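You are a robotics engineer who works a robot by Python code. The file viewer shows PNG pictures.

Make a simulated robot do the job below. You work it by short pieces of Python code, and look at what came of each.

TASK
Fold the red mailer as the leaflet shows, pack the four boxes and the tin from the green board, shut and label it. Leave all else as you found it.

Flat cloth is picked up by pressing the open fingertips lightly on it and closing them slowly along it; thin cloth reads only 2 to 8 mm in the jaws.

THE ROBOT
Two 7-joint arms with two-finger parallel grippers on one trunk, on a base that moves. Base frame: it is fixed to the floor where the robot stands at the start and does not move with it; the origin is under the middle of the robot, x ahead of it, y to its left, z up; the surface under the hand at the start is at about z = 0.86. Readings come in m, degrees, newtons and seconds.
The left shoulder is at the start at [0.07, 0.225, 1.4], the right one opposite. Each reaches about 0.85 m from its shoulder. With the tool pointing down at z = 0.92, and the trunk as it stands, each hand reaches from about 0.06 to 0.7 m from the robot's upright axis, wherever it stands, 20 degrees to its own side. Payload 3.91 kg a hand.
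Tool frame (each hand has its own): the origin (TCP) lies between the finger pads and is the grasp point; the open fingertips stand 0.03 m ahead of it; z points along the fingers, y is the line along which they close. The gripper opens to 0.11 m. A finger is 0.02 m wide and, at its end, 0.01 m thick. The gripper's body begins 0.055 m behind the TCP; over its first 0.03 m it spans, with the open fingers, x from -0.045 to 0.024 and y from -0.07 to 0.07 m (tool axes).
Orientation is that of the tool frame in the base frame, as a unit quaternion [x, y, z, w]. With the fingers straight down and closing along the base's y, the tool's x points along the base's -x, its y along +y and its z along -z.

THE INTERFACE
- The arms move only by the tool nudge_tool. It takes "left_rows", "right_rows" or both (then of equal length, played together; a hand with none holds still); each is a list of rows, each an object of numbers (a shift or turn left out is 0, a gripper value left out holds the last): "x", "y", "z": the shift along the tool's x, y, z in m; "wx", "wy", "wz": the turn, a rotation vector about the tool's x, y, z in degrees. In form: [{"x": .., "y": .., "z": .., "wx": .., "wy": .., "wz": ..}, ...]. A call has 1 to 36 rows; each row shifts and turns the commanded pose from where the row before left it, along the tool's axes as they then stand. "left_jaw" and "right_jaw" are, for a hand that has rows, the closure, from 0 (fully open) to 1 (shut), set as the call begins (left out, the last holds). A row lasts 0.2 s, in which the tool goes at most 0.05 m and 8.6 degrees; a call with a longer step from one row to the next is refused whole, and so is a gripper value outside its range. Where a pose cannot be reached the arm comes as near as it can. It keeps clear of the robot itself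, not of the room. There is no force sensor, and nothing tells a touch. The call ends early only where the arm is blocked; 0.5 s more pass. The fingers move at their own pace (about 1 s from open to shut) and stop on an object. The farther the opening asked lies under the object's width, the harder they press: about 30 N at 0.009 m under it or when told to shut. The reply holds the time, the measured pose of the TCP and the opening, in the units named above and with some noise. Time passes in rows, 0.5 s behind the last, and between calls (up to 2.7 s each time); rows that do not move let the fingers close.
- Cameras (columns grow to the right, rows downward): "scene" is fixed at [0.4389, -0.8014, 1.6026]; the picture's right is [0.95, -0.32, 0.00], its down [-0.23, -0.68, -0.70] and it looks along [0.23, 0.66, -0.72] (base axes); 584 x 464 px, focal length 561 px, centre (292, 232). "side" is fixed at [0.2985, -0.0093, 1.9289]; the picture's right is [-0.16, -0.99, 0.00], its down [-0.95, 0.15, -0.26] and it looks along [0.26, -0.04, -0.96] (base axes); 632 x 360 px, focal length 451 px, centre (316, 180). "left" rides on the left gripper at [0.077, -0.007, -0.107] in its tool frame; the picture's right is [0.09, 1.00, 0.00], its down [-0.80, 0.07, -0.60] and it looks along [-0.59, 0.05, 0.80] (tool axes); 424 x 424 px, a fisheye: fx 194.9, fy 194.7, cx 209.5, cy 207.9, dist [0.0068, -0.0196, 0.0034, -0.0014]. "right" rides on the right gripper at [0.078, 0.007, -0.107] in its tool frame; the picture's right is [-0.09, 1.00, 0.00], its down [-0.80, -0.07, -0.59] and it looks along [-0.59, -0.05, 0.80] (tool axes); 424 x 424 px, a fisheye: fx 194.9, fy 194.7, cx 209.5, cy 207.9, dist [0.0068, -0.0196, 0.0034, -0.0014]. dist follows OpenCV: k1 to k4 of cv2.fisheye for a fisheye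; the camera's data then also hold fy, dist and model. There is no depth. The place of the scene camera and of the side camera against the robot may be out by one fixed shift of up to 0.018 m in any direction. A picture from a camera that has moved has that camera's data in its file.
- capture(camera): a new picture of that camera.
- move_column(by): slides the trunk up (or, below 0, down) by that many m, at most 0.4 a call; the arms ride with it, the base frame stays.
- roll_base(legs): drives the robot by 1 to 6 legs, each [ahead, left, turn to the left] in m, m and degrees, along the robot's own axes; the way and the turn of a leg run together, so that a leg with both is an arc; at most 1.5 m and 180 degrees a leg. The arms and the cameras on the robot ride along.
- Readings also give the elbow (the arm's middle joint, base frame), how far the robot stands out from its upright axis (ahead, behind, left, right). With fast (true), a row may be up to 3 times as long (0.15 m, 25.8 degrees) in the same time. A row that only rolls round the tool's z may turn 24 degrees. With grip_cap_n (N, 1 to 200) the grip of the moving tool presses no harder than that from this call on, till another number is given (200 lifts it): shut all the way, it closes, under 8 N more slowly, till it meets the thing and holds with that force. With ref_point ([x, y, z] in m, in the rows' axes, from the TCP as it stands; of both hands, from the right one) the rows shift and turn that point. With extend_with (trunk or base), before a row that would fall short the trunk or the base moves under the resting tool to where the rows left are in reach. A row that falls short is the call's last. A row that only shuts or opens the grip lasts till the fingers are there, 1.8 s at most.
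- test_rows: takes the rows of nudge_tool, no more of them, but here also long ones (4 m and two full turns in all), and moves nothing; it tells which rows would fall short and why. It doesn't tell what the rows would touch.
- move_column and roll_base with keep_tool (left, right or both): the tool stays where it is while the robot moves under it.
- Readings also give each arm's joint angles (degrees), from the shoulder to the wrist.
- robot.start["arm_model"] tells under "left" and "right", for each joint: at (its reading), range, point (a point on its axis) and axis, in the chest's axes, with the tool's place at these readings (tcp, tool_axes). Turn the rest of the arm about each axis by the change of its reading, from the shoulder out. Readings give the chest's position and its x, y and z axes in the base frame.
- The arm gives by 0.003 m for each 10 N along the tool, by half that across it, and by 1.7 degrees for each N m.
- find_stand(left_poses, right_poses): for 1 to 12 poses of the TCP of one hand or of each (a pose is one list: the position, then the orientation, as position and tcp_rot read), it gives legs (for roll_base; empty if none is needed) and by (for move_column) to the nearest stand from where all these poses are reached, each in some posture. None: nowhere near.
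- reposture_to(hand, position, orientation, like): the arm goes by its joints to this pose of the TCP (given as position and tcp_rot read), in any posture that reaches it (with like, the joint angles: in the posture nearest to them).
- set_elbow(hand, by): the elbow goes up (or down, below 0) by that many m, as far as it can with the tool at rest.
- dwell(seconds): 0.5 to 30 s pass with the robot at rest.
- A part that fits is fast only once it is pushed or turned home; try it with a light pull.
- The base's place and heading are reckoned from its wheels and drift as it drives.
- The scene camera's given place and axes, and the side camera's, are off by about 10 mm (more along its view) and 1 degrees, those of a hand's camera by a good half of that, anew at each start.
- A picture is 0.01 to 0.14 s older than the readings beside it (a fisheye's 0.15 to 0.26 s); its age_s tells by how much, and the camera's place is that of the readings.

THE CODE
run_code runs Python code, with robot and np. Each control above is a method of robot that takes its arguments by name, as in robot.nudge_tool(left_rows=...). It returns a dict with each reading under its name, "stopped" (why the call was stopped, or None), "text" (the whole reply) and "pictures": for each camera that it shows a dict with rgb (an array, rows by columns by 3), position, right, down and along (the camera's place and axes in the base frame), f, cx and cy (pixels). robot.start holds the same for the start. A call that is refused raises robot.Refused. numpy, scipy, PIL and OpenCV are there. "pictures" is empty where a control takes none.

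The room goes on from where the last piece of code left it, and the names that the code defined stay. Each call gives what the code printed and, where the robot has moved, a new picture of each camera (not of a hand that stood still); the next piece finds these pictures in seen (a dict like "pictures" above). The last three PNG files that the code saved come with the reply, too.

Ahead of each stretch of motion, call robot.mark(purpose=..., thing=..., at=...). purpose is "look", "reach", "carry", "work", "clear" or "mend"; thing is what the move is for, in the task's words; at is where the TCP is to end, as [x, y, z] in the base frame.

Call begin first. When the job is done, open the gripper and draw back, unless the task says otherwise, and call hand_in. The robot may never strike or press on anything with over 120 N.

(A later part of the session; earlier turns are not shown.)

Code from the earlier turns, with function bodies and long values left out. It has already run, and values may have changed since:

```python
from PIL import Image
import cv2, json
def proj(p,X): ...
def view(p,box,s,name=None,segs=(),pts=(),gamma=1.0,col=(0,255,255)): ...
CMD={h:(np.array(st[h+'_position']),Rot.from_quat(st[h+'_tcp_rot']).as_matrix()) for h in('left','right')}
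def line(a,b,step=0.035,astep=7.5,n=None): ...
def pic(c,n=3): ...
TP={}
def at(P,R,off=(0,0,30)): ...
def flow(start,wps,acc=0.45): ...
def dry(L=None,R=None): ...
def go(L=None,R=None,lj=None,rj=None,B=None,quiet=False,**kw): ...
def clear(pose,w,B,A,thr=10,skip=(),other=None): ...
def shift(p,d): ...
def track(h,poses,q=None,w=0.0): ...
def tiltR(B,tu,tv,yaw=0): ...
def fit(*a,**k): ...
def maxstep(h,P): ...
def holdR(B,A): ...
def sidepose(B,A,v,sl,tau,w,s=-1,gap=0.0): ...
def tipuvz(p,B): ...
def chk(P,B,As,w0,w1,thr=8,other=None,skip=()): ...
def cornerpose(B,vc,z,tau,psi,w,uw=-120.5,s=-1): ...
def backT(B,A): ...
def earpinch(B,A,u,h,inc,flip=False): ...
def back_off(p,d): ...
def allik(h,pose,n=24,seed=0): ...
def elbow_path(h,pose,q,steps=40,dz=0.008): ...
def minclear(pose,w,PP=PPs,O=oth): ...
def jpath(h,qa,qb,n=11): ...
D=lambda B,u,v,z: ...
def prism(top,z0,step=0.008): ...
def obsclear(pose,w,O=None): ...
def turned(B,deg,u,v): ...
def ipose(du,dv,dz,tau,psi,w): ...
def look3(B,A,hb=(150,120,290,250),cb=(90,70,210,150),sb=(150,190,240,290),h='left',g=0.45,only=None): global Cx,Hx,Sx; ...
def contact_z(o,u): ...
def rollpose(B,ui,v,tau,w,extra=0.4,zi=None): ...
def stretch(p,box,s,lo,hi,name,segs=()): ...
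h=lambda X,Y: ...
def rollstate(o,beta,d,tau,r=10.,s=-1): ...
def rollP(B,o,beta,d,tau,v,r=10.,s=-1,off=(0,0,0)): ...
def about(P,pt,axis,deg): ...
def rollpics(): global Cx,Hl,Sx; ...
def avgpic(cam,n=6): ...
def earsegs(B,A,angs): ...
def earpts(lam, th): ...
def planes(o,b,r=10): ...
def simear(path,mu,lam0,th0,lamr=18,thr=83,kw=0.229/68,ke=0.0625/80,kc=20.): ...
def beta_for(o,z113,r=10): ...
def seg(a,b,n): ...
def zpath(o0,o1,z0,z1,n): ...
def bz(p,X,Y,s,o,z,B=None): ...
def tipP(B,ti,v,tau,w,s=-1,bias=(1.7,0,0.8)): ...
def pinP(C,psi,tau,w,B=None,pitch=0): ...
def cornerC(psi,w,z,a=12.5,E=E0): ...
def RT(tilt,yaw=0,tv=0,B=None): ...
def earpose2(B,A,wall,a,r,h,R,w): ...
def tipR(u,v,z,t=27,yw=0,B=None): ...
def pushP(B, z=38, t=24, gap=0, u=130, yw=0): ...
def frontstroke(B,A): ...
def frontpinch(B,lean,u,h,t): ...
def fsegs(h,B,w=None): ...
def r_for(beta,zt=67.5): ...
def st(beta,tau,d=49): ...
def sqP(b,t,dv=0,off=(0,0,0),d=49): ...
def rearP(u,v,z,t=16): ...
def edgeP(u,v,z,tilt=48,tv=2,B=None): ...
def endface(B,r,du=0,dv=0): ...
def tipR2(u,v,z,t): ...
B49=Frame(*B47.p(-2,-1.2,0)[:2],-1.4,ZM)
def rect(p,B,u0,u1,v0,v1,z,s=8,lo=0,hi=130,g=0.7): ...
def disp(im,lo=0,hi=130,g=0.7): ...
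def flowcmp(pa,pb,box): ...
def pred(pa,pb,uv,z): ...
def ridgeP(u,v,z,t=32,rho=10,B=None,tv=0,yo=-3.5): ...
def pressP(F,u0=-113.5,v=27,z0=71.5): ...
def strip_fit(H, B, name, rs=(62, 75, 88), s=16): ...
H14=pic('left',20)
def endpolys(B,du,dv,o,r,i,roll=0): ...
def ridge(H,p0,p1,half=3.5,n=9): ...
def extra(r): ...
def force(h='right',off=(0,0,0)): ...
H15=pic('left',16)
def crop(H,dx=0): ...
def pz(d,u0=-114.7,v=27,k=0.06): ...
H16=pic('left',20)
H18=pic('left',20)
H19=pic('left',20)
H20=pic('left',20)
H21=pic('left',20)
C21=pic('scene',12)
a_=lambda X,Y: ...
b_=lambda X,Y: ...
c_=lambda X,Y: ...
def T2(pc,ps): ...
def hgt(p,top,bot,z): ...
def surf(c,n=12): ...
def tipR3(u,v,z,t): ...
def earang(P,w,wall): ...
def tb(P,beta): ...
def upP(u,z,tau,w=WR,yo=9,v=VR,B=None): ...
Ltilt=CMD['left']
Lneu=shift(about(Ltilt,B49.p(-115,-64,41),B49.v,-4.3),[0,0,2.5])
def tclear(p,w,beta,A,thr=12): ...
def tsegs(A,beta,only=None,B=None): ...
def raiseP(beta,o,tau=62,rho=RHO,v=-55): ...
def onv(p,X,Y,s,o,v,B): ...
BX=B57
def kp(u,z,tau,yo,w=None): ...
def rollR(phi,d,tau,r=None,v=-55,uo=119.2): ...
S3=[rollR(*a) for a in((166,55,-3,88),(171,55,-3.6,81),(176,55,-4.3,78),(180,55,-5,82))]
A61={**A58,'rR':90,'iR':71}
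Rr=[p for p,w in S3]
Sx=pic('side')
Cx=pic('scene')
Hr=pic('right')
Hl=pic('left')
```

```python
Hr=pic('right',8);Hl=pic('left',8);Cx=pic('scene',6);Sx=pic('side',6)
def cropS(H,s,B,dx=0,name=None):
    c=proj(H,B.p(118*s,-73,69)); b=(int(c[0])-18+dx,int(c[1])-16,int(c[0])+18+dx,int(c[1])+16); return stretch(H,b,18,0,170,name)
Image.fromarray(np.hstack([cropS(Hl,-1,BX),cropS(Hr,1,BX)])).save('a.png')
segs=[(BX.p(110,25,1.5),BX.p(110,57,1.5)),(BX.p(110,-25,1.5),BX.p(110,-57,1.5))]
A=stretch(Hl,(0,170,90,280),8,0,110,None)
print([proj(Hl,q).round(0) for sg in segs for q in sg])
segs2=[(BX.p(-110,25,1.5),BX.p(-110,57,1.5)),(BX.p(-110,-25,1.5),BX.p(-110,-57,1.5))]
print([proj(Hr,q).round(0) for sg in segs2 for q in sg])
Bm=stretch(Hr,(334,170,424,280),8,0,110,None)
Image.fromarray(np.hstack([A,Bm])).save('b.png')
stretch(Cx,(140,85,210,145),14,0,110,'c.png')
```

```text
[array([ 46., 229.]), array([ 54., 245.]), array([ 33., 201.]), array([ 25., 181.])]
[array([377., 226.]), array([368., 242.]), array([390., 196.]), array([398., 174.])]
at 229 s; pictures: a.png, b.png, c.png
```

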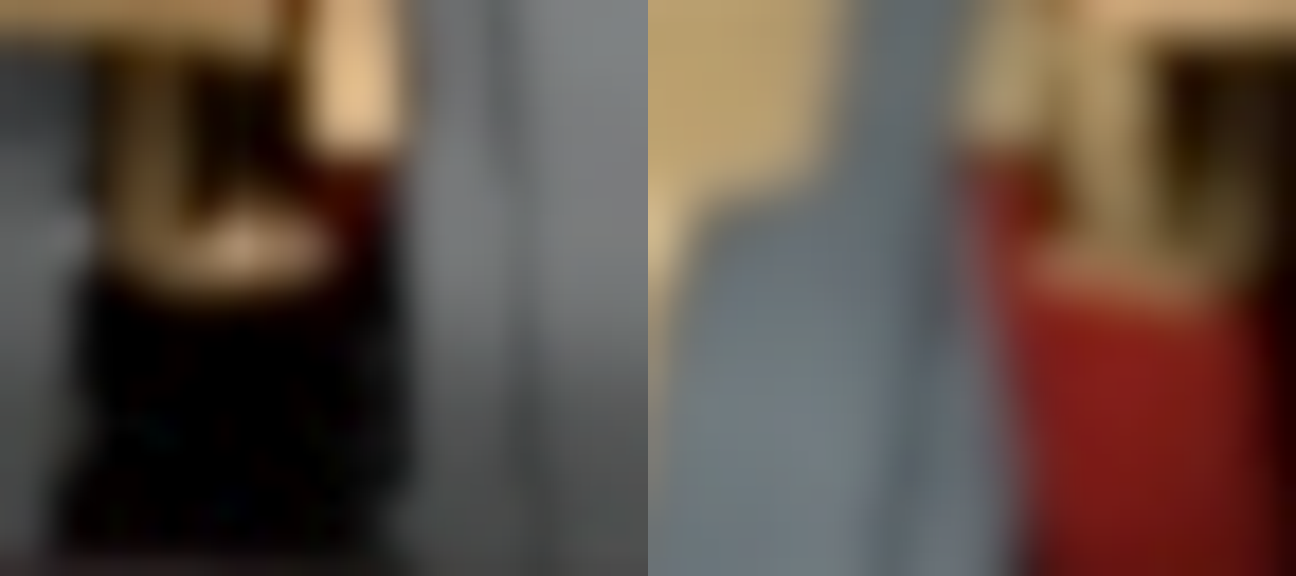

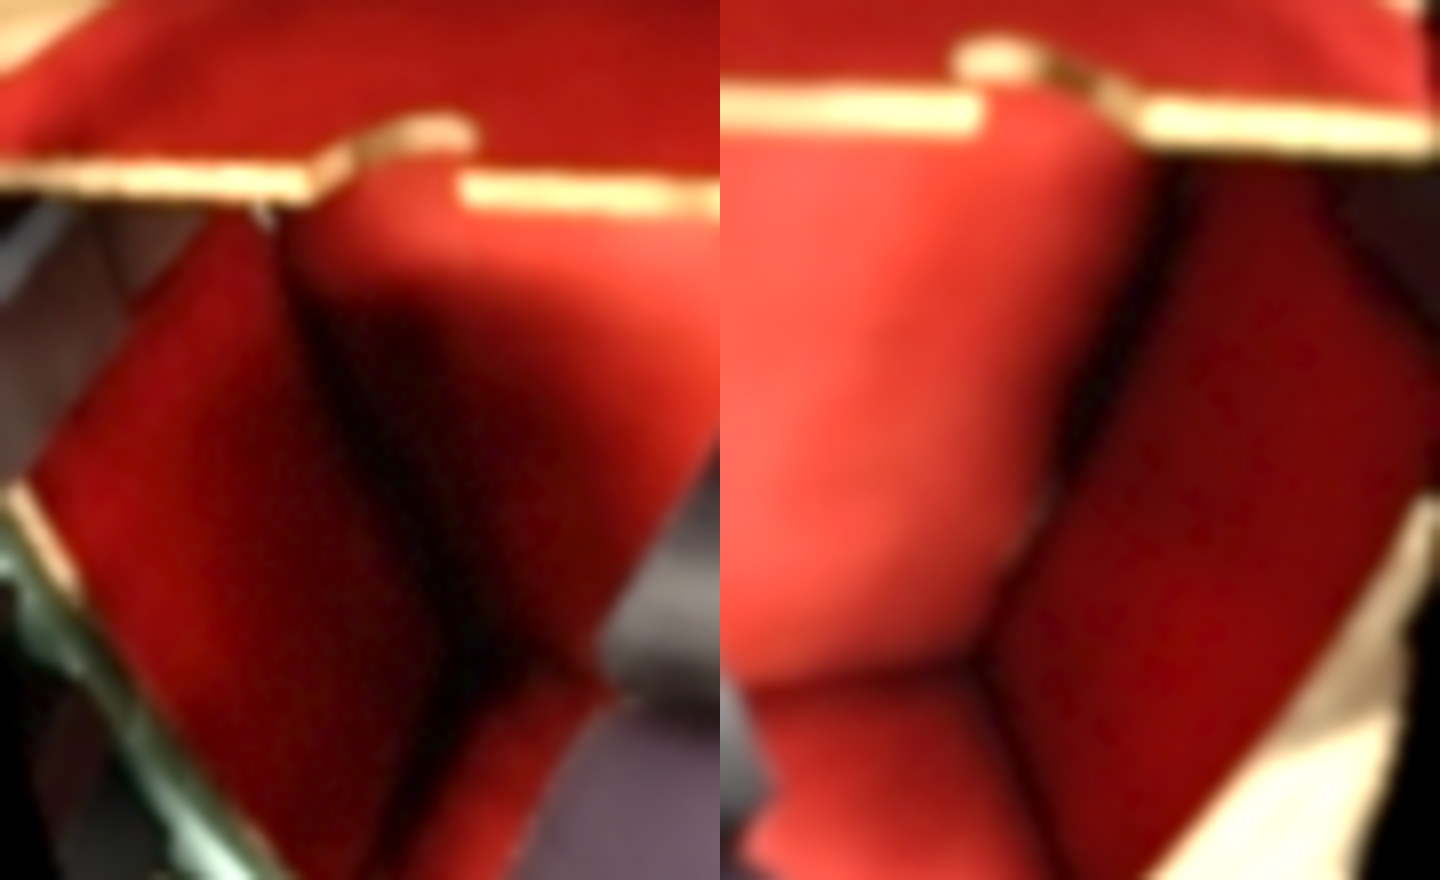

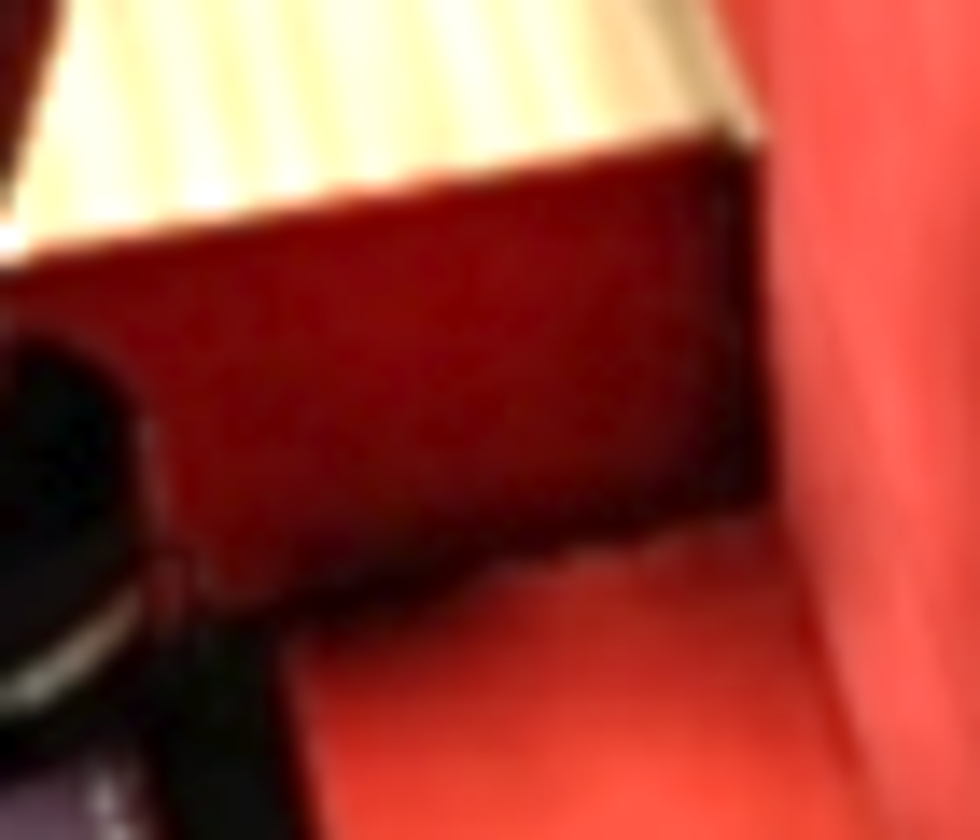

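```python
A62={**A61,'rR':78,'iR':102}
B62,A62=fit([Sx,Cx],BX,A62,free=('back','front','lid','dL','dR','tuck'))[:2]
print(B62.o,B62.ang,BX.o,BX.ang)
def ridgeL(u,v,z,t=32,rho=10,B=None,tv=0,yo=-3.5):
    B=B or BX; R=tiltR(B,t,tv,-rho); sy=1 if R[:,1][2]>0 else -1
    return at(B.p(u,v,z),R,(0,sy*yo,30))
for t in(28,32,36):
  for rho in(0,10,20):
    for v in(27,33):
        P=ridgeL(114.7,v,72,t,rho)
        c=clear(P,0,BX,A62,12,other=(TP['right'],0.010)); c={k:x for k,x in c.items() if not k.startswith('tip') and x<15}
        tr=track('left',line(CMD['left'],P)); print(t,rho,v,c,np.round(tr[-1][0]).tolist(),round(max(x[1] for x in tr),1))
print(BX.inv(CMD['left'][0]),BX.inv(Lneu[0]),BX.inv(Ltilt[0]))
```

```text
fit [487.98 148.09  -1.59] {'back': np.float64(85.2), 'front': np.float64(-93.8), 'lid': np.float64(-1.4), 'dL': np.float64(16.5), 'dR': np.float64(0.6), 'tuck': np.float64(5.5)} n [180, 194] med 0.74
[0.48797576 0.1480867  0.861     ] -1.5935262429659374 [0.48830817 0.14677306 0.861     ] -1.3355658044927385
28 0 27 {'body/oth_box7': 10.4, 'wrist/oth_wrist8': 4.6, 'cam/oth_wrist8': -5.4, 'brk/oth_wrist8': 4.6, 'body/oth_wrist29': 6.4, 'wrist/oth_wrist29': -9.6, 'wrist2/oth_wrist29': -9.8, 'cam/oth_wrist29': -8.9, 'brk/oth_wrist29': 1.2} [75.0, 12.0, -93.0, 78.0, -56.0, 0.0, 151.0] 0.0
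28 0 33 {'wrist/oth_wrist8': 7.9, 'cam/oth_wrist8': -5.4, 'brk/oth_wrist8': 4.6, 'body/oth_wrist29': 12.4, 'wrist/oth_wrist29': -3.6, 'wrist2/oth_wrist29': -9.8, 'cam/oth_wrist29': -3.7, 'brk/oth_wrist29': 1.2} [75.0, 12.0, -93.0, 77.0, -56.0, 1.0, 150.0] 0.0
28 10 27 {'body/oth_box7': 3.7, 'body/oth_wrist8': 6.8, 'wrist/oth_wrist8': 4.6, 'cam/oth_wrist8': 2.4, 'brk/oth_wrist8': 5.9, 'body/oth_wrist29': -3.0, 'wrist/oth_wrist29': -13.4, 'wrist2/oth_wrist29': -8.0, 'cam/oth_wrist29': -1.7, 'brk/oth_wrist29': 1.2} [76.0, 12.0, -95.0, 79.0, -55.0, 1.0, 142.0] 0.0
28 10 33 {'box/lid': 9.1, 'wrist2/lid': 7.5, 'wrist2/tuck': 7.7, 'body/oth_box7': 9.5, 'body/oth_wrist8': 12.3, 'wrist/oth_wrist8': 5.6, 'cam/oth_wrist8': 1.3, 'brk/oth_wrist8': 6.6, 'body/oth_wrist29': 2.9, 'wrist/oth_wrist29': -7.5, 'wrist2/oth_wrist29': -8.0, 'cam/oth_wrist29': -1.4, 'brk/oth_wrist29': 1.2} [76.0, 12.0, -95.0, 77.0, -55.0, 2.0, 142.0] 0.0
28 20 27 {'wrist2/lid': 8.2, 'wrist2/tuck': 8.3, 'body/oth_box7': -0.0, 'body/oth_wrist8': -2.5, 'wrist/oth_wrist8': 4.6, 'cam/oth_wrist8': 10.7, 'brk/oth_wrist8': 10.9, 'body/oth_wrist29': -5.8, 'wrist/oth_wrist29': -16.9, 'wrist2/oth_wrist29': -8.0, 'cam/oth_wrist29': 9.0, 'brk/oth_wrist29': 1.2} [77.0, 12.0, -96.0, 79.0, -54.0, 2.0, 133.0] 0.0
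28 20 33 {'box/lid': 7.6, 'wrist/lid': 10.5, 'wrist2/lid': 2.3, 'wrist2/tuck': 2.3, 'body/oth_box7': 1.8, 'body/oth_wrist8': 1.8, 'wrist/oth_wrist8': 4.6, 'cam/oth_wrist8': 10.3, 'brk/oth_wrist8': 12.8, 'body/oth_wrist29': -3.8, 'wrist/oth_wrist29': -12.4, 'wrist2/oth_wrist29': -8.0, 'cam/oth_wrist29': 5.8, 'brk/oth_wrist29': 2.1} [78.0, 12.0, -96.0, 77.0, -54.0, 3.0, 133.0] 0.0
32 0 27 {'body/oth_box7': 10.4, 'wrist/oth_wrist8': 6.0, 'cam/oth_wrist8': -2.0, 'brk/oth_wrist8': 8.5, 'body/oth_wrist29': 6.4, 'wrist/oth_wrist29': -9.6, 'wrist2/oth_wrist29': -5.3, 'cam/oth_wrist29': -8.0, 'brk/oth_wrist29': 2.0} [73.0, 15.0, -92.0, 80.0, -52.0, 2.0, 149.0] 0.0
32 0 33 {'box/lid': 11.7, 'wrist/oth_wrist8': 8.7, 'cam/oth_wrist8': -2.0, 'brk/oth_wrist8': 8.6, 'body/oth_wrist29': 12.4, 'wrist/oth_wrist29': -3.6, 'wrist2/oth_wrist29': -5.3, 'cam/oth_wrist29': -3.7, 'brk/oth_wrist29': 2.0} [74.0, 15.0, -92.0, 78.0, -52.0, 2.0, 149.0] 0.0
32 10 27 {'body/oth_box7': 4.6, 'body/oth_wrist8': 5.5, 'wrist/oth_wrist8': 5.9, 'cam/oth_wrist8': 9.0, 'brk/oth_wrist8': 14.1, 'body/oth_wrist29': -0.8, 'wrist/oth_wrist29': -10.0, 'wrist2/oth_wrist29': -4.3, 'cam/oth_wrist29': 6.4, 'brk/oth_wrist29': 4.7} [75.0, 15.0, -94.0, 80.0, -51.0, 2.0, 140.0] 0.0
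32 10 33 {'box/lid': 8.6, 'wrist2/lid': 6.3, 'wrist2/tuck': 7.7, 'body/oth_box7': 9.3, 'body/oth_wrist8': 11.5, 'wrist/oth_wrist8': 6.2, 'cam/oth_wrist8': 8.9, 'body/oth_wrist29': 1.5, 'wrist/oth_wrist29': -9.0, 'wrist2/oth_wrist29': -3.3, 'cam/oth_wrist29': 3.0, 'brk/oth_wrist29': 5.7} [75.0, 15.0, -94.0, 79.0, -51.0, 3.0, 140.0] 0.0
32 20 27 {'wrist2/lid': 7.3, 'wrist2/tuck': 8.3, 'body/oth_box7': -2.2, 'body/oth_wrist8': -1.8, 'wrist/oth_wrist8': 5.9, 'body/oth_wrist29': -8.5, 'wrist/oth_wrist29': -6.3, 'wrist2/oth_wrist29': -1.2, 'brk/oth_wrist29': 8.9} [76.0, 15.0, -96.0, 81.0, -50.0, 3.0, 132.0] 0.0
32 20 33 {'body/lid': 11.9, 'box/lid': 7.1, 'wrist/lid': 10.0, 'wrist2/lid': 1.6, 'wrist2/tuck': 2.4, 'body/oth_box7': 3.5, 'body/oth_wrist8': 1.6, 'wrist/oth_wrist8': 5.9, 'body/oth_wrist29': -2.9, 'wrist/oth_wrist29': -4.3, 'wrist2/oth_wrist29': 0.8, 'brk/oth_wrist29': 10.9} [76.0, 15.0, -96.0, 79.0, -50.0, 4.0, 131.0] 0.0
36 0 27 {'body/oth_box7': 10.4, 'wrist/oth_wrist8': 7.9, 'cam/oth_wrist8': 7.2, 'body/oth_wrist29': 6.4, 'wrist/oth_wrist29': -3.7, 'wrist2/oth_wrist29': 3.9, 'cam/oth_wrist29': 0.5, 'brk/oth_wrist29': 9.3} [72.0, 18.0, -92.0, 81.0, -49.0, 3.0, 148.0] 0.0
36 0 33 {'box/lid': 11.0, 'wrist/oth_wrist8': 10.2, 'cam/oth_wrist8': 7.2, 'body/oth_wrist29': 12.4, 'wrist/oth_wrist29': -3.6, 'wrist2/oth_wrist29': 3.9, 'cam/oth_wrist29': 0.5, 'brk/oth_wrist29': 9.3} [72.0, 17.0, -92.0, 80.0, -49.0, 4.0, 147.0] 0.0
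36 10 27 {'wrist2/lid': 11.3, 'body/oth_box7': 3.5, 'body/oth_wrist8': 5.5, 'wrist/oth_wrist8': 7.9, 'body/oth_wrist29': -2.2, 'wrist/oth_wrist29': 0.9, 'wrist2/oth_wrist29': 8.3, 'cam/oth_wrist29': 13.7, 'brk/oth_wrist29': 14.0} [73.0, 18.0, -94.0, 82.0, -47.0, 4.0, 139.0] 0.0
36 10 33 {'box/lid': 8.0, 'wrist2/lid': 5.4, 'wrist2/tuck': 7.8, 'body/oth_box7': 9.4, 'body/oth_wrist8': 11.5, 'wrist/oth_wrist8': 7.9, 'body/oth_wrist29': 3.7, 'wrist/oth_wrist29': 2.0, 'wrist2/oth_wrist29': 9.3, 'cam/oth_wrist29': 12.4} [73.0, 17.0, -94.0, 80.0, -48.0, 5.0, 138.0] 0.0
36 20 27 {'wrist2/lid': 6.8, 'wrist2/tuck': 8.2, 'body/oth_box7': -0.4, 'body/oth_wrist8': -3.2, 'wrist/oth_wrist8': 7.9, 'body/oth_wrist29': -10.9, 'wrist/oth_wrist29': 3.5, 'wrist2/oth_wrist29': 10.8} [74.0, 18.0, -96.0, 82.0, -46.0, 5.0, 130.0] 0.0
36 20 33 {'body/lid': 11.1, 'box/lid': 6.7, 'wrist/lid': 9.3, 'wrist2/lid': 1.2, 'wrist2/tuck': 2.3, 'body/oth_box7': 1.4, 'body/oth_wrist8': 2.3, 'wrist/oth_wrist8': 8.0, 'body/oth_wrist29': -5.8, 'wrist/oth_wrist29': 3.5, 'wrist2/oth_wrist29': 12.9} [74.0, 17.0, -96.0, 81.0, -46.0, 5.0, 129.0] 0.0
[-117.7689964   -65.34709413   41.31525371] [-117.75399122  -65.34711101   43.28505768] [-117.7689964   -65.34709413   40.81525371]
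at 229 s; pictures: none, as the robot has not moved
```

```python
A62['front']=86
print('earlier',{k:x for k,x in clear(ridgeP(-114.7,27,72),0,B49,A61,12,other=(Ltilt,0.009)).items() if not k.startswith('tip') and x<15})
piv=BX.p(110,-55,15)
for lean in(0,5,8):
    Rl=about(CMD['right'],piv,BX.u,lean); Rt=about(TP['right'],piv,BX.u,lean)
    print('lean',lean,BX.inv(Rl[0]).round(1),{k:x for k,x in clear(Rt,0.010,BX,A62,8).items() if 'front' in k or 'table' in k or 'base' in k})
    for t,rho,v in((32,10,27),(32,5,29),(34,5,30)):
        P=ridgeL(114.7,v,72,t,rho)
        c=clear(P,0,BX,A62,12,other=(Rt,0.010)); print('  ',t,rho,v,{k:x for k,x in c.items() if not k.startswith('tip') and x<12})
        Lp=flow(CMD['left'],[(shift(Lneu,[0,0,70]),0.2,0.02),(shift(P,[0,0,25]),0.2,0.01),(shift(P,[0,0,-25]),0.2)])
        print('     ',dry(L=Lp,R=line(CMD['right'],Rl,n=3))[:200])
```

```text
earlier {'wrist2/lid': 10.8, 'wrist/oth_wrist8': 14.5, 'cam/oth_wrist8': 5.0, 'brk/oth_wrist8': 14.5, 'body/oth_wrist29': 7.1, 'wrist/oth_wrist29': -3.2, 'wrist2/oth_wrist29': 0.4, 'cam/oth_wrist29': -1.3, 'brk/oth_wrist29': 8.6}
lean 0 [114.4 -55.   44.9] {}
   32 10 27 {'body/oth_box7': 4.6, 'body/oth_wrist8': 5.5, 'wrist/oth_wrist8': 5.9, 'cam/oth_wrist8': 9.0, 'body/oth_wrist29': -0.8, 'wrist/oth_wrist29': -10.0, 'wrist2/oth_wrist29': -4.3, 'cam/oth_wrist29': 6.4, 'brk/oth_wrist29': 4.7}
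      left hand would fall short: row 8, 9 (row 8: the arm would meet the other arm; short by 0.033 m and 5.0 degrees; another posture of the arm reaches the last pose; with extend_with the robot looks for 
   32 5 29 {'body/oth_box7': 9.5, 'wrist/oth_wrist8': 5.9, 'cam/oth_wrist8': 4.0, 'brk/oth_wrist8': 11.4, 'body/oth_wrist29': 3.2, 'wrist/oth_wrist29': -10.4, 'wrist2/oth_wrist29': -5.3, 'cam/oth_wrist29': -0.4, 'brk/oth_wrist29': 2.8}
      every row is in reach
   34 5 30 {'wrist2/lid': 11.9, 'body/oth_box7': 10.4, 'wrist/oth_wrist8': 6.9, 'cam/oth_wrist8': 8.7, 'body/oth_wrist29': 4.0, 'wrist/oth_wrist29': -6.5, 'wrist2/oth_wrist29': 0.2, 'cam/oth_wrist29': 2.1, 'brk/oth_wrist29': 7.3}
      every row is in reach
lean 5 [114.4 -57.6  44.8] {}
   32 10 27 {'wrist/oth_wrist8': 11.7, 'cam/oth_wrist8': 9.3, 'body/oth_wrist29': 11.9, 'wrist/oth_wrist29': 2.4, 'wrist2/oth_wrist29': 1.2, 'cam/oth_wrist29': 5.2, 'brk/oth_wrist29': 9.0}
      every row is in reach
   32 5 29 {'cam/oth_wrist8': 5.7, 'wrist/oth_wrist29': 6.6, 'wrist2/oth_wrist29': -0.9, 'cam/oth_wrist29': -1.3, 'brk/oth_wrist29': 5.4}
      every row is in reach
   34 5 30 {'wrist2/lid': 11.9, 'cam/oth_wrist8': 8.8, 'wrist/oth_wrist29': 7.1, 'wrist2/oth_wrist29': 4.0, 'cam/oth_wrist29': 3.5, 'brk/oth_wrist29': 10.3}
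      every row is in reach
lean 8 [114.4 -59.2  44.6] {}
   32 10 27 {'cam/oth_wrist8': 8.8, 'wrist/oth_wrist29': 11.9, 'wrist2/oth_wrist29': 6.3, 'cam/oth_wrist29': 6.8, 'brk/oth_wrist29': 11.5}
      every row is in reach
   32 5 29 {'cam/oth_wrist8': 4.9, 'wrist2/oth_wrist29': 11.7, 'cam/oth_wrist29': -0.6, 'brk/oth_wrist29': 7.1}
      every row is in reach
   34 5 30 {'wrist2/lid': 11.9, 'cam/oth_wrist8': 6.5, 'cam/oth_wrist29': 4.3}
      every row is in reach
at 229 s; pictures: scene, side
```

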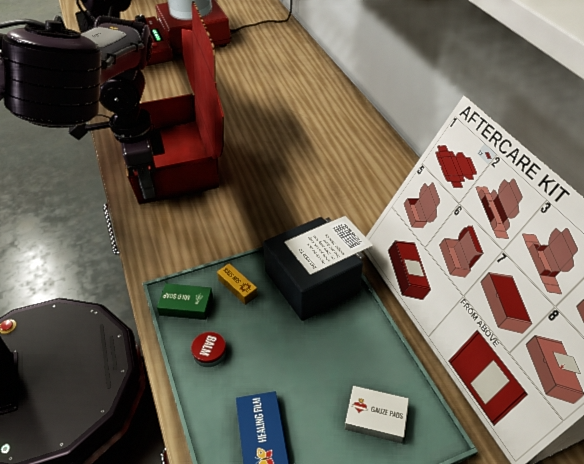

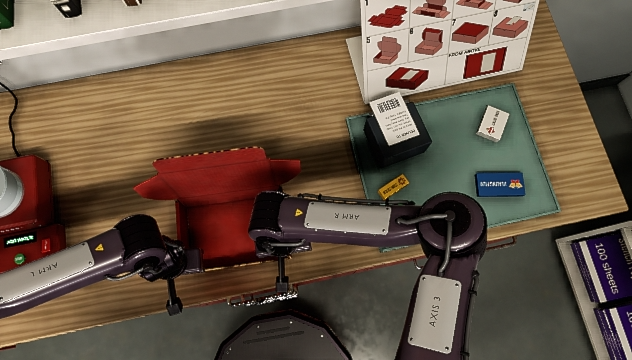

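```python
piv=BX.p(114.5,-55,42)
Rl=about(CMD['right'],piv,BX.u,7)
Rr=line(CMD['right'],Rl,n=3)
P=ridgeL(114.7,28,72,33,9)
print({k:x for k,x in clear(P,0,BX,A62,12,other=(about(TP['right'],piv,BX.u,7),0.012)).items() if not k.startswith('tip') and x<12})
print(dry(R=Rr))
robot.mark(purpose='work',thing='right wall of the red mailer (hold it against the ears)',at=Rl[0].round(4).tolist())
r=go(R=Rr,rj=1,B=BX,grip_cap_n=10)
Lo=(BX.p(-115.3,-65.3,43.3),Lneu[1])
robot.mark(purpose='clear',thing='left wall of the red mailer',at=Lo[0].round(4).tolist())
r=go(L=line(CMD['left'],Lo,n=3),lj=1-0.028/0.11,B=BX,grip_cap_n=200)
Hr=pic('right',10);Hl=pic('left',10);Cx=pic('scene',6);Sx=pic('side',6)
Image.fromarray(np.hstack([cropS(Hl,-1,BX),cropS(Hr,1,BX)])).save('a.png')
Image.fromarray(np.hstack([view(Hl,(140,130,280,240),5,gamma=0.5),view(Hr,(140,130,280,240),5,gamma=0.5)])).save('b.png')
```

```text
{'wrist2/lid': 11.6, 'cam/oth_wrist8': 10.4, 'wrist/oth_wrist29': 6.5, 'wrist2/oth_wrist29': 5.2, 'cam/oth_wrist29': 6.9}
every row is in reach
left pos [0.4252 0.2641 0.9042] ('box', [-115.8, -65.8, 43.2]) err [ 2.  -0.5  1.9] rot [ 0.2 -2.6 -0. ] w 0.0094 q [78.4, 32.5, -105.3, 105.2, -73.1, -15.9, 160.2]
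right pos [0.4307 0.0337 0.9095] ('box', [114.3, -54.9, 48.5]) err [-0.   0.4  3.7] rot [-0.2  1.  -0.2] w 0.0121 q [81.4, 31.0, -109.4, 108.2, -72.0, -22.0, 168.4]
t 230.3 chest [0.036, 0.1518, 1.3193] base [0.0293, 0.1535, -0.1]
left pos [0.4254 0.2614 0.9042] ('box', [-113.1, -65.6, 43.2]) err [ 2.2 -0.3 -0.1] rot [-0.3 -0.4 -0.1] w 0.0283 q [77.9, 33.9, -104.7, 105.6, -71.6, -15.2, 158.7]
right pos [0.4307 0.0338 0.9094] ('box', [114.3, -55.0, 48.4]) err [-0.1  0.3  3.5] rot [-0.1  0.9 -0.2] w 0.012 q [81.5, 30.9, -109.5, 108.3, -72.1, -22.1, 168.6]
t 231.1 chest [0.0377, 0.1509, 1.3185] base [0.0293, 0.1534, -0.1]
at 231 s; pictures: scene, right, left, side, a.png, b.png
```

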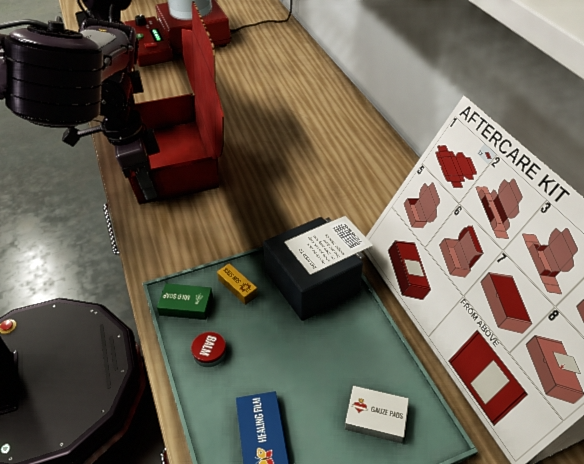

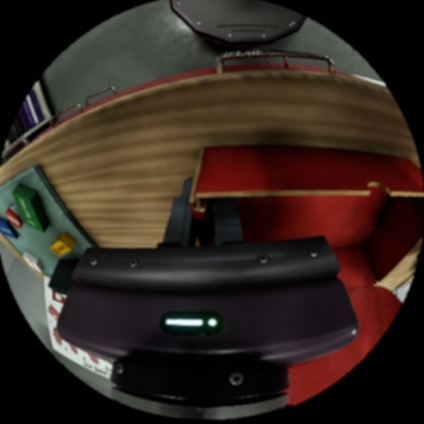

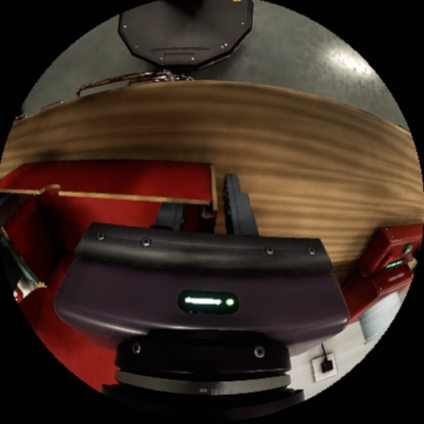

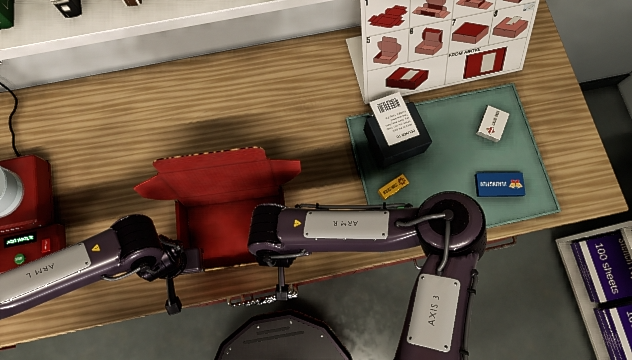

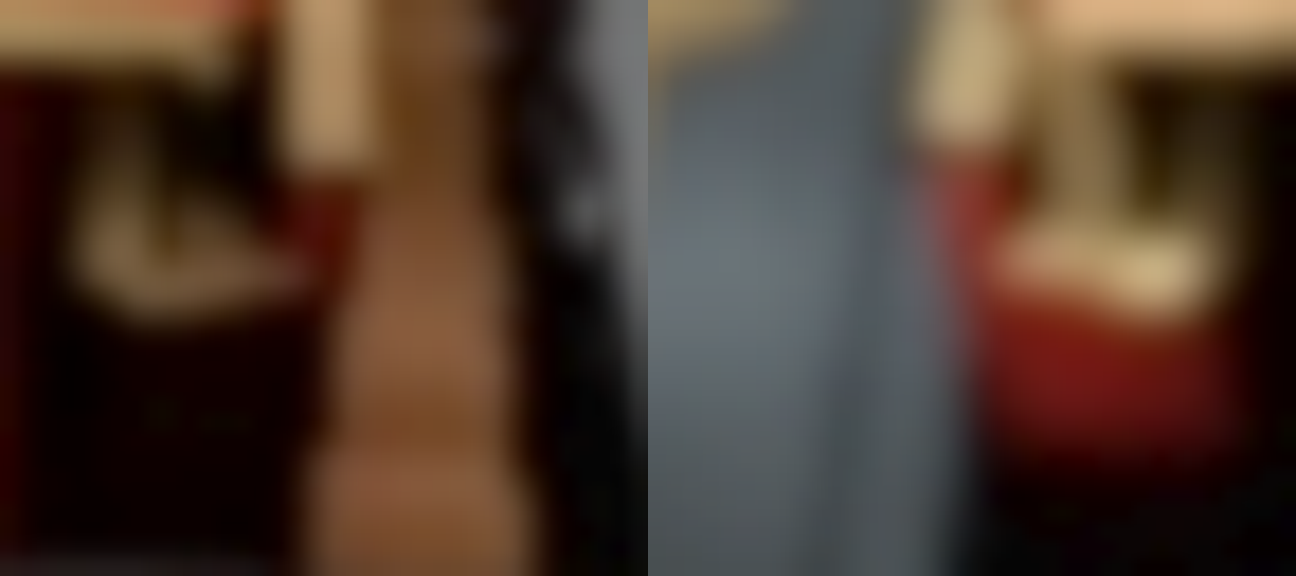

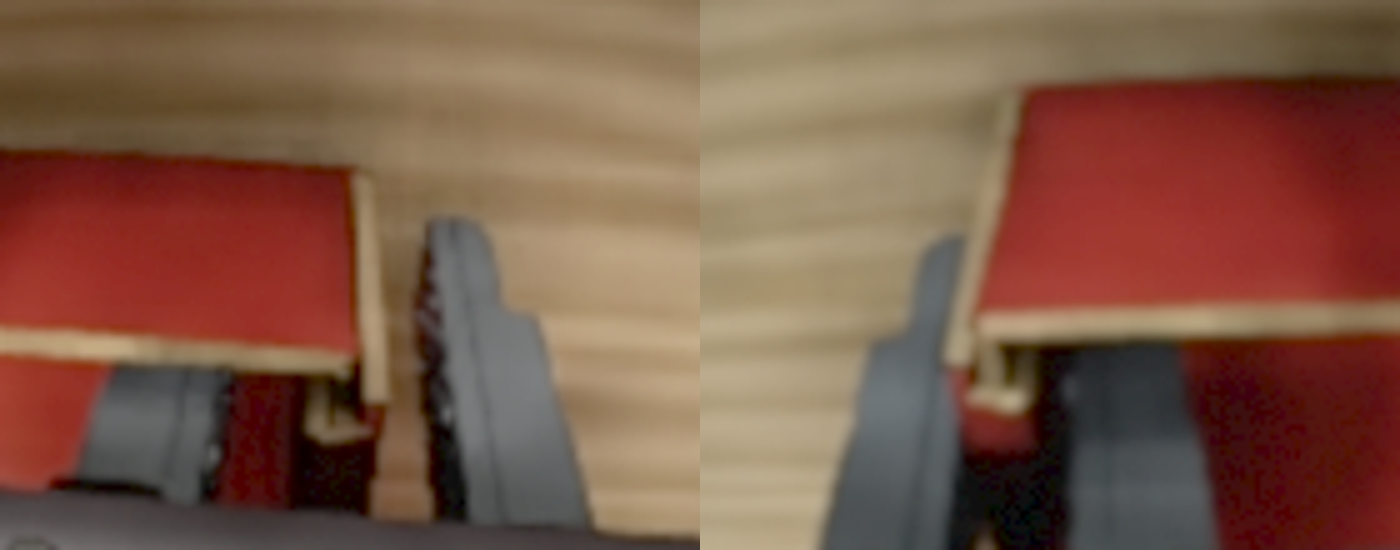

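```python
def cS(H,B,s=-1,sc=11):
    c=proj(H,B.p(118*s,-73,69)); b=(int(c[0])-18,int(c[1])-16,int(c[0])+18,int(c[1])+16); return stretch(H,b,sc,0,170,None)
Hl=pic('left',20)
Image.fromarray(np.vstack([np.hstack([cS(H,B49) for H in(H15,H16,H18,H19)]),np.hstack([cS(H20,B49),cS(H21,B49),cS(H14,B49),cS(Hl,BX)])])).save('a.png')
Cx=pic('scene',12)
Image.fromarray(np.hstack([stretch(C21,(140,85,210,145),10,0,110,None),stretch(Cx,(140,85,210,145),10,0,110,None)])).save('b.png')
```

```text
at 231 s; pictures: a.png, b.png
```

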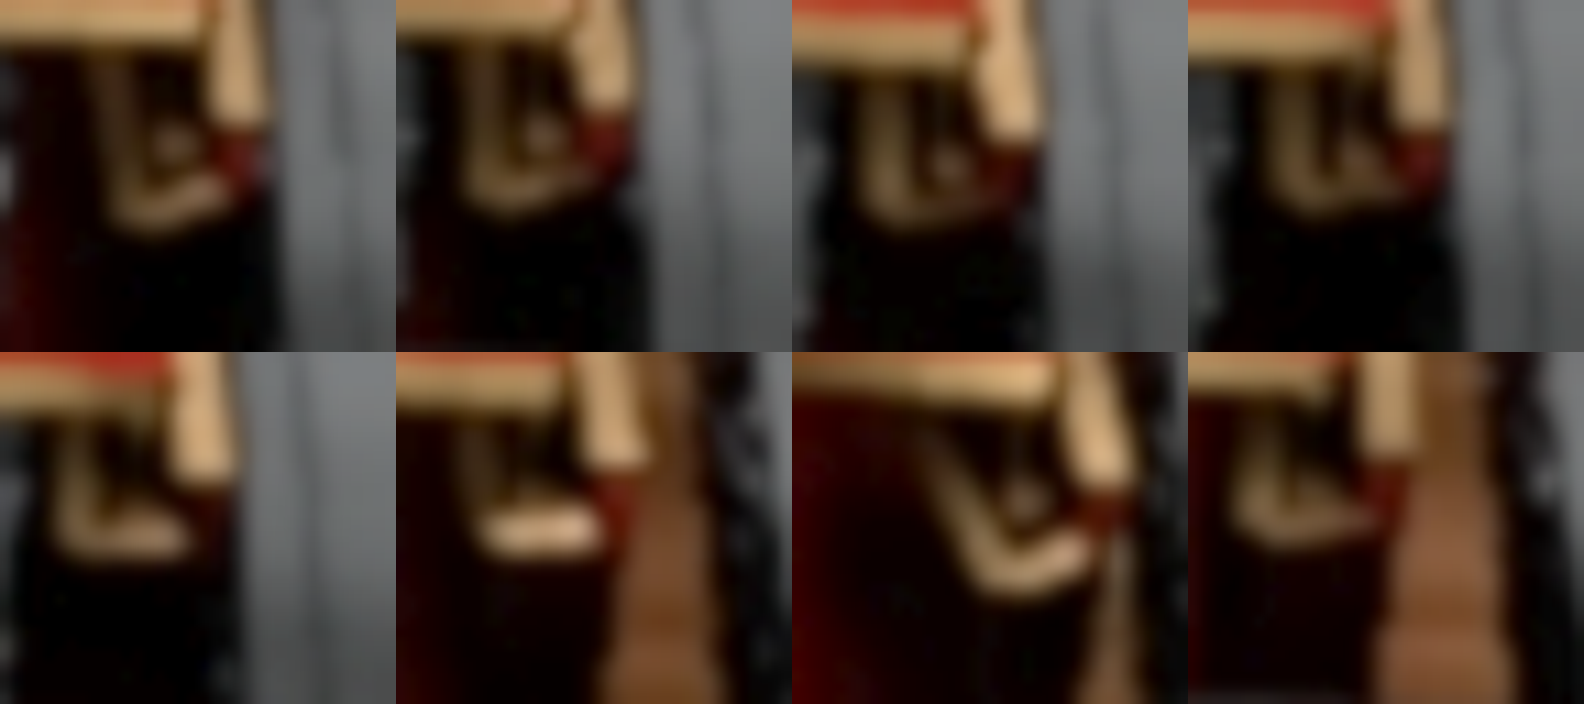

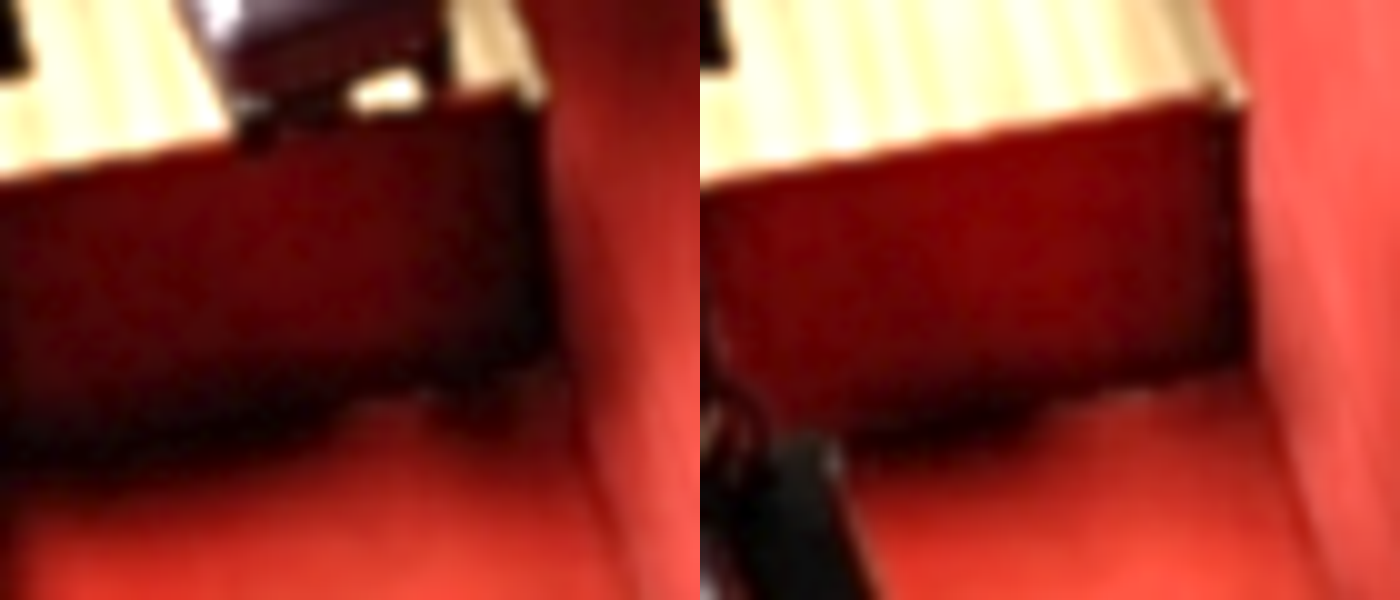

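```python
def endview(H,B,s=-1,v=-73,sc=24,du=0):
    U,Z=np.meshgrid(np.arange(104,124,1/sc)*s+du,np.arange(76,58,-1/sc))
    X=B.o+(U[...,None]*B.u+v*B.v+Z[...,None]*np.array([0,0,1.]))/1000
    uv=proj(H,X.reshape(-1,3)).reshape(*U.shape,2).astype(np.float32)
    return cv2.remap(H['rgb'].astype(np.float32),uv[...,0],uv[...,1],cv2.INTER_CUBIC)
def nrm(im):
    g=np.clip(im[...,1],0,255)**0.6; g=(g-g.min())/(g.max()-g.min()); out=cv2.applyColorMap((g*255).astype(np.uint8),cv2.COLORMAP_TURBO)[...,::-1]; return out
ims=[nrm(endview(H,B)) for H,B in((H15,B49),(H18,B49),(H19,B49),(H20,B49),(H21,B49),(Hl,BX))]
Image.fromarray(np.vstack([np.hstack(ims[:3]),np.hstack(ims[3:])])).save('a.png')
```

```text
at 231 s; pictures: a.png
```

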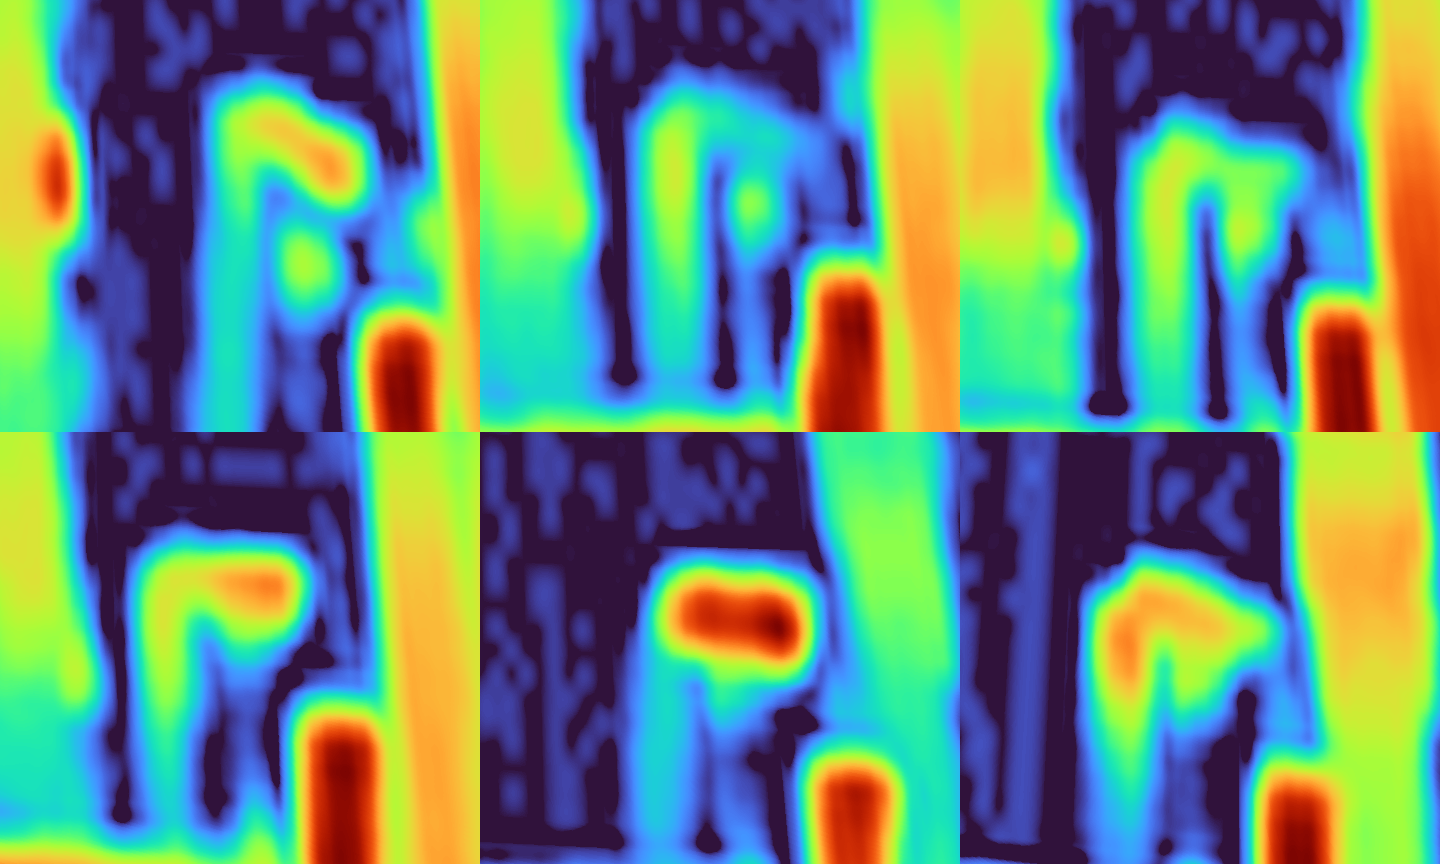

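```python
def pzR(d,u0=114.7,v=28,k=0.06): return ridgeL(u0-k*max(d,0),v,72.5-d,33,9)
up=shift(CMD['left'],[0,0,72]); hov=ridgeL(113,28,80,33,9)
mid=at(BX.p(40,20,104),tiltR(BX,28,0,-6))
PL=flow(CMD['left'],[(up,0.2,0.012),(mid,0.225,0.04),(hov,0.14)])
for i,p in enumerate(PL):
    c={k:x for k,x in clear(p,0.028 if i<4 else 0.0,BX,A62,10,other=(TP['right'],0.012)).items() if x<10}
    print(i,BX.inv(p[0]+p[1][:,2]*0.03).round(0).tolist(),c)
print(len(PL),maxstep('left',PL),dry(L=PL))
```

```text
0 [-115.0, -65.0, 28.0] {'tip/front': 2.7, 'fing/front': 4.2}
1 [-115.0, -65.0, 59.0] {'tip/front': 4.7}
2 [-101.0, -57.0, 87.0] {}
3 [-62.0, -36.0, 91.0] {}
4 [-23.0, -14.0, 96.0] {}
5 [16.0, 6.0, 100.0] {}
6 [50.0, 19.0, 99.0] {}
7 [79.0, 24.0, 93.0] {}
8 [103.0, 26.0, 86.0] {'wrist/oth_wrist29': 6.7, 'wrist2/oth_wrist29': 8.4}
9 [116.0, 27.0, 82.0] {'tip/rR': 7.8, 'tip/iR': 7.8, 'cam/oth_wrist8': 8.4, 'wrist/oth_wrist29': 8.7, 'wrist2/oth_wrist29': -0.1, 'cam/oth_wrist29': 0.6, 'brk/oth_wrist29': 8.1}
10 (np.float64(0.041), np.float64(7.1)) every row is in reach
at 231 s; pictures: scene, side
```

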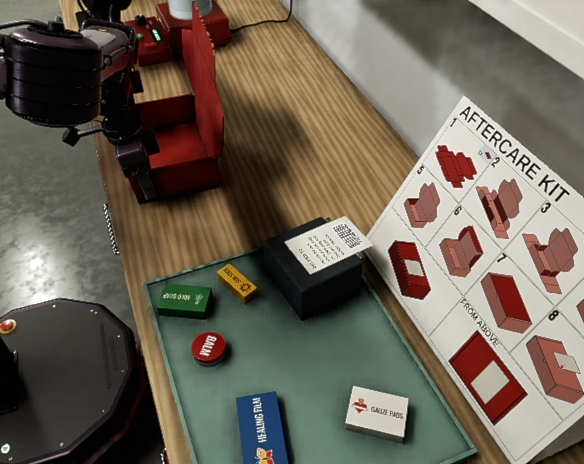

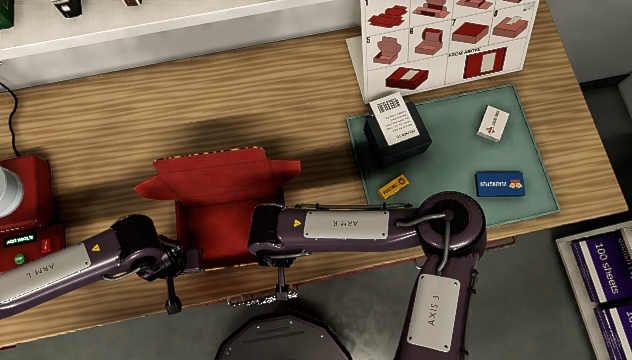

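```python
up=shift(CMD['left'],[0,2,80]); hov=ridgeL(110,28,82,33,9)
PL=flow(CMD['left'],[(up,0.17,0.012),(mid,0.225,0.04),(hov,0.14)])
for i,p in enumerate(PL):
    c={k:x for k,x in clear(p,0.028,BX,A62,10,other=(TP['right'],0.012)).items() if x<10}
    print(i,BX.inv(p[0]+p[1][:,2]*0.03).round(0).tolist(),c)
t=dry(L=PL); print(t)
if 'every row' in t:
    robot.mark(purpose='reach',thing='top of the right inner wall of the red mailer',at=hov[0].round(4).tolist())
    r=go(L=PL,B=BX)
    Hl=pic('left',12);Hr=pic('right',12)
    rid=[(BX.p(112.0,-40,71.5),BX.p(112.0,72,71.5)),(BX.p(118.6,-40,69.9),BX.p(118.6,72,69.9)),(BX.p(110,-72,1.5),BX.p(110,72,1.5))]
    Image.fromarray(np.hstack([stretch(Hl,(130,110,290,240),5,0,160,None),stretch(Hl,(130,110,290,240),5,0,160,None,rid)])).save('a.png')
    Image.fromarray(np.hstack([nrm(endview(Hr,BX,1)),cropS(Hr,1,BX)[:432]])).save('b.png')
```

```text
0 [-116.0, -65.0, 29.0] {'tip/front': 2.8, 'fing/front': 4.1, 'fing/rL': 9.8, 'tip/iL': 9.8, 'fing/iL': 9.8}
1 [-116.0, -65.0, 59.0] {'tip/front': 4.7, 'tip/rL': 9.0, 'tip/iL': 9.0}
2 [-114.0, -63.0, 91.0] {}
3 [-74.0, -42.0, 96.0] {}
4 [-34.0, -20.0, 98.0] {}
5 [6.0, 2.0, 101.0] {}
6 [43.0, 17.0, 100.0] {'body/oth_wrist29': 9.4}
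7 [74.0, 23.0, 95.0] {}
8 [99.0, 26.0, 88.0] {'wrist/oth_wrist29': 6.3}
9 [113.0, 27.0, 84.0] {'wrist/oth_wrist29': 8.4, 'wrist2/oth_wrist29': 1.7, 'cam/oth_wrist29': 3.0}
every row is in reach
left pos [0.5138 0.049  0.9727] ('box', [97.1, 27.8, 111.7]) err [0.6 0.3 2.7] rot [-0.2 -0.   0.1] w 0.0283 q [76.0, 17.0, -94.3, 83.0, -50.5, 2.9, 142.9]
right pos [0.4299 0.0345 0.909 ] ('box', [113.6, -55.7, 48.0]) err [-0.8 -0.4  3.2] rot [-0.1  0.9 -0.1] w 0.0122 q [81.3, 30.8, -109.6, 108.3, -71.8, -22.4, 168.6]
t 234.2 chest [0.0367, 0.1506, 1.3206] base [0.0292, 0.1534, -0.1]
at 234 s; pictures: scene, left, side, a.png, b.png
```

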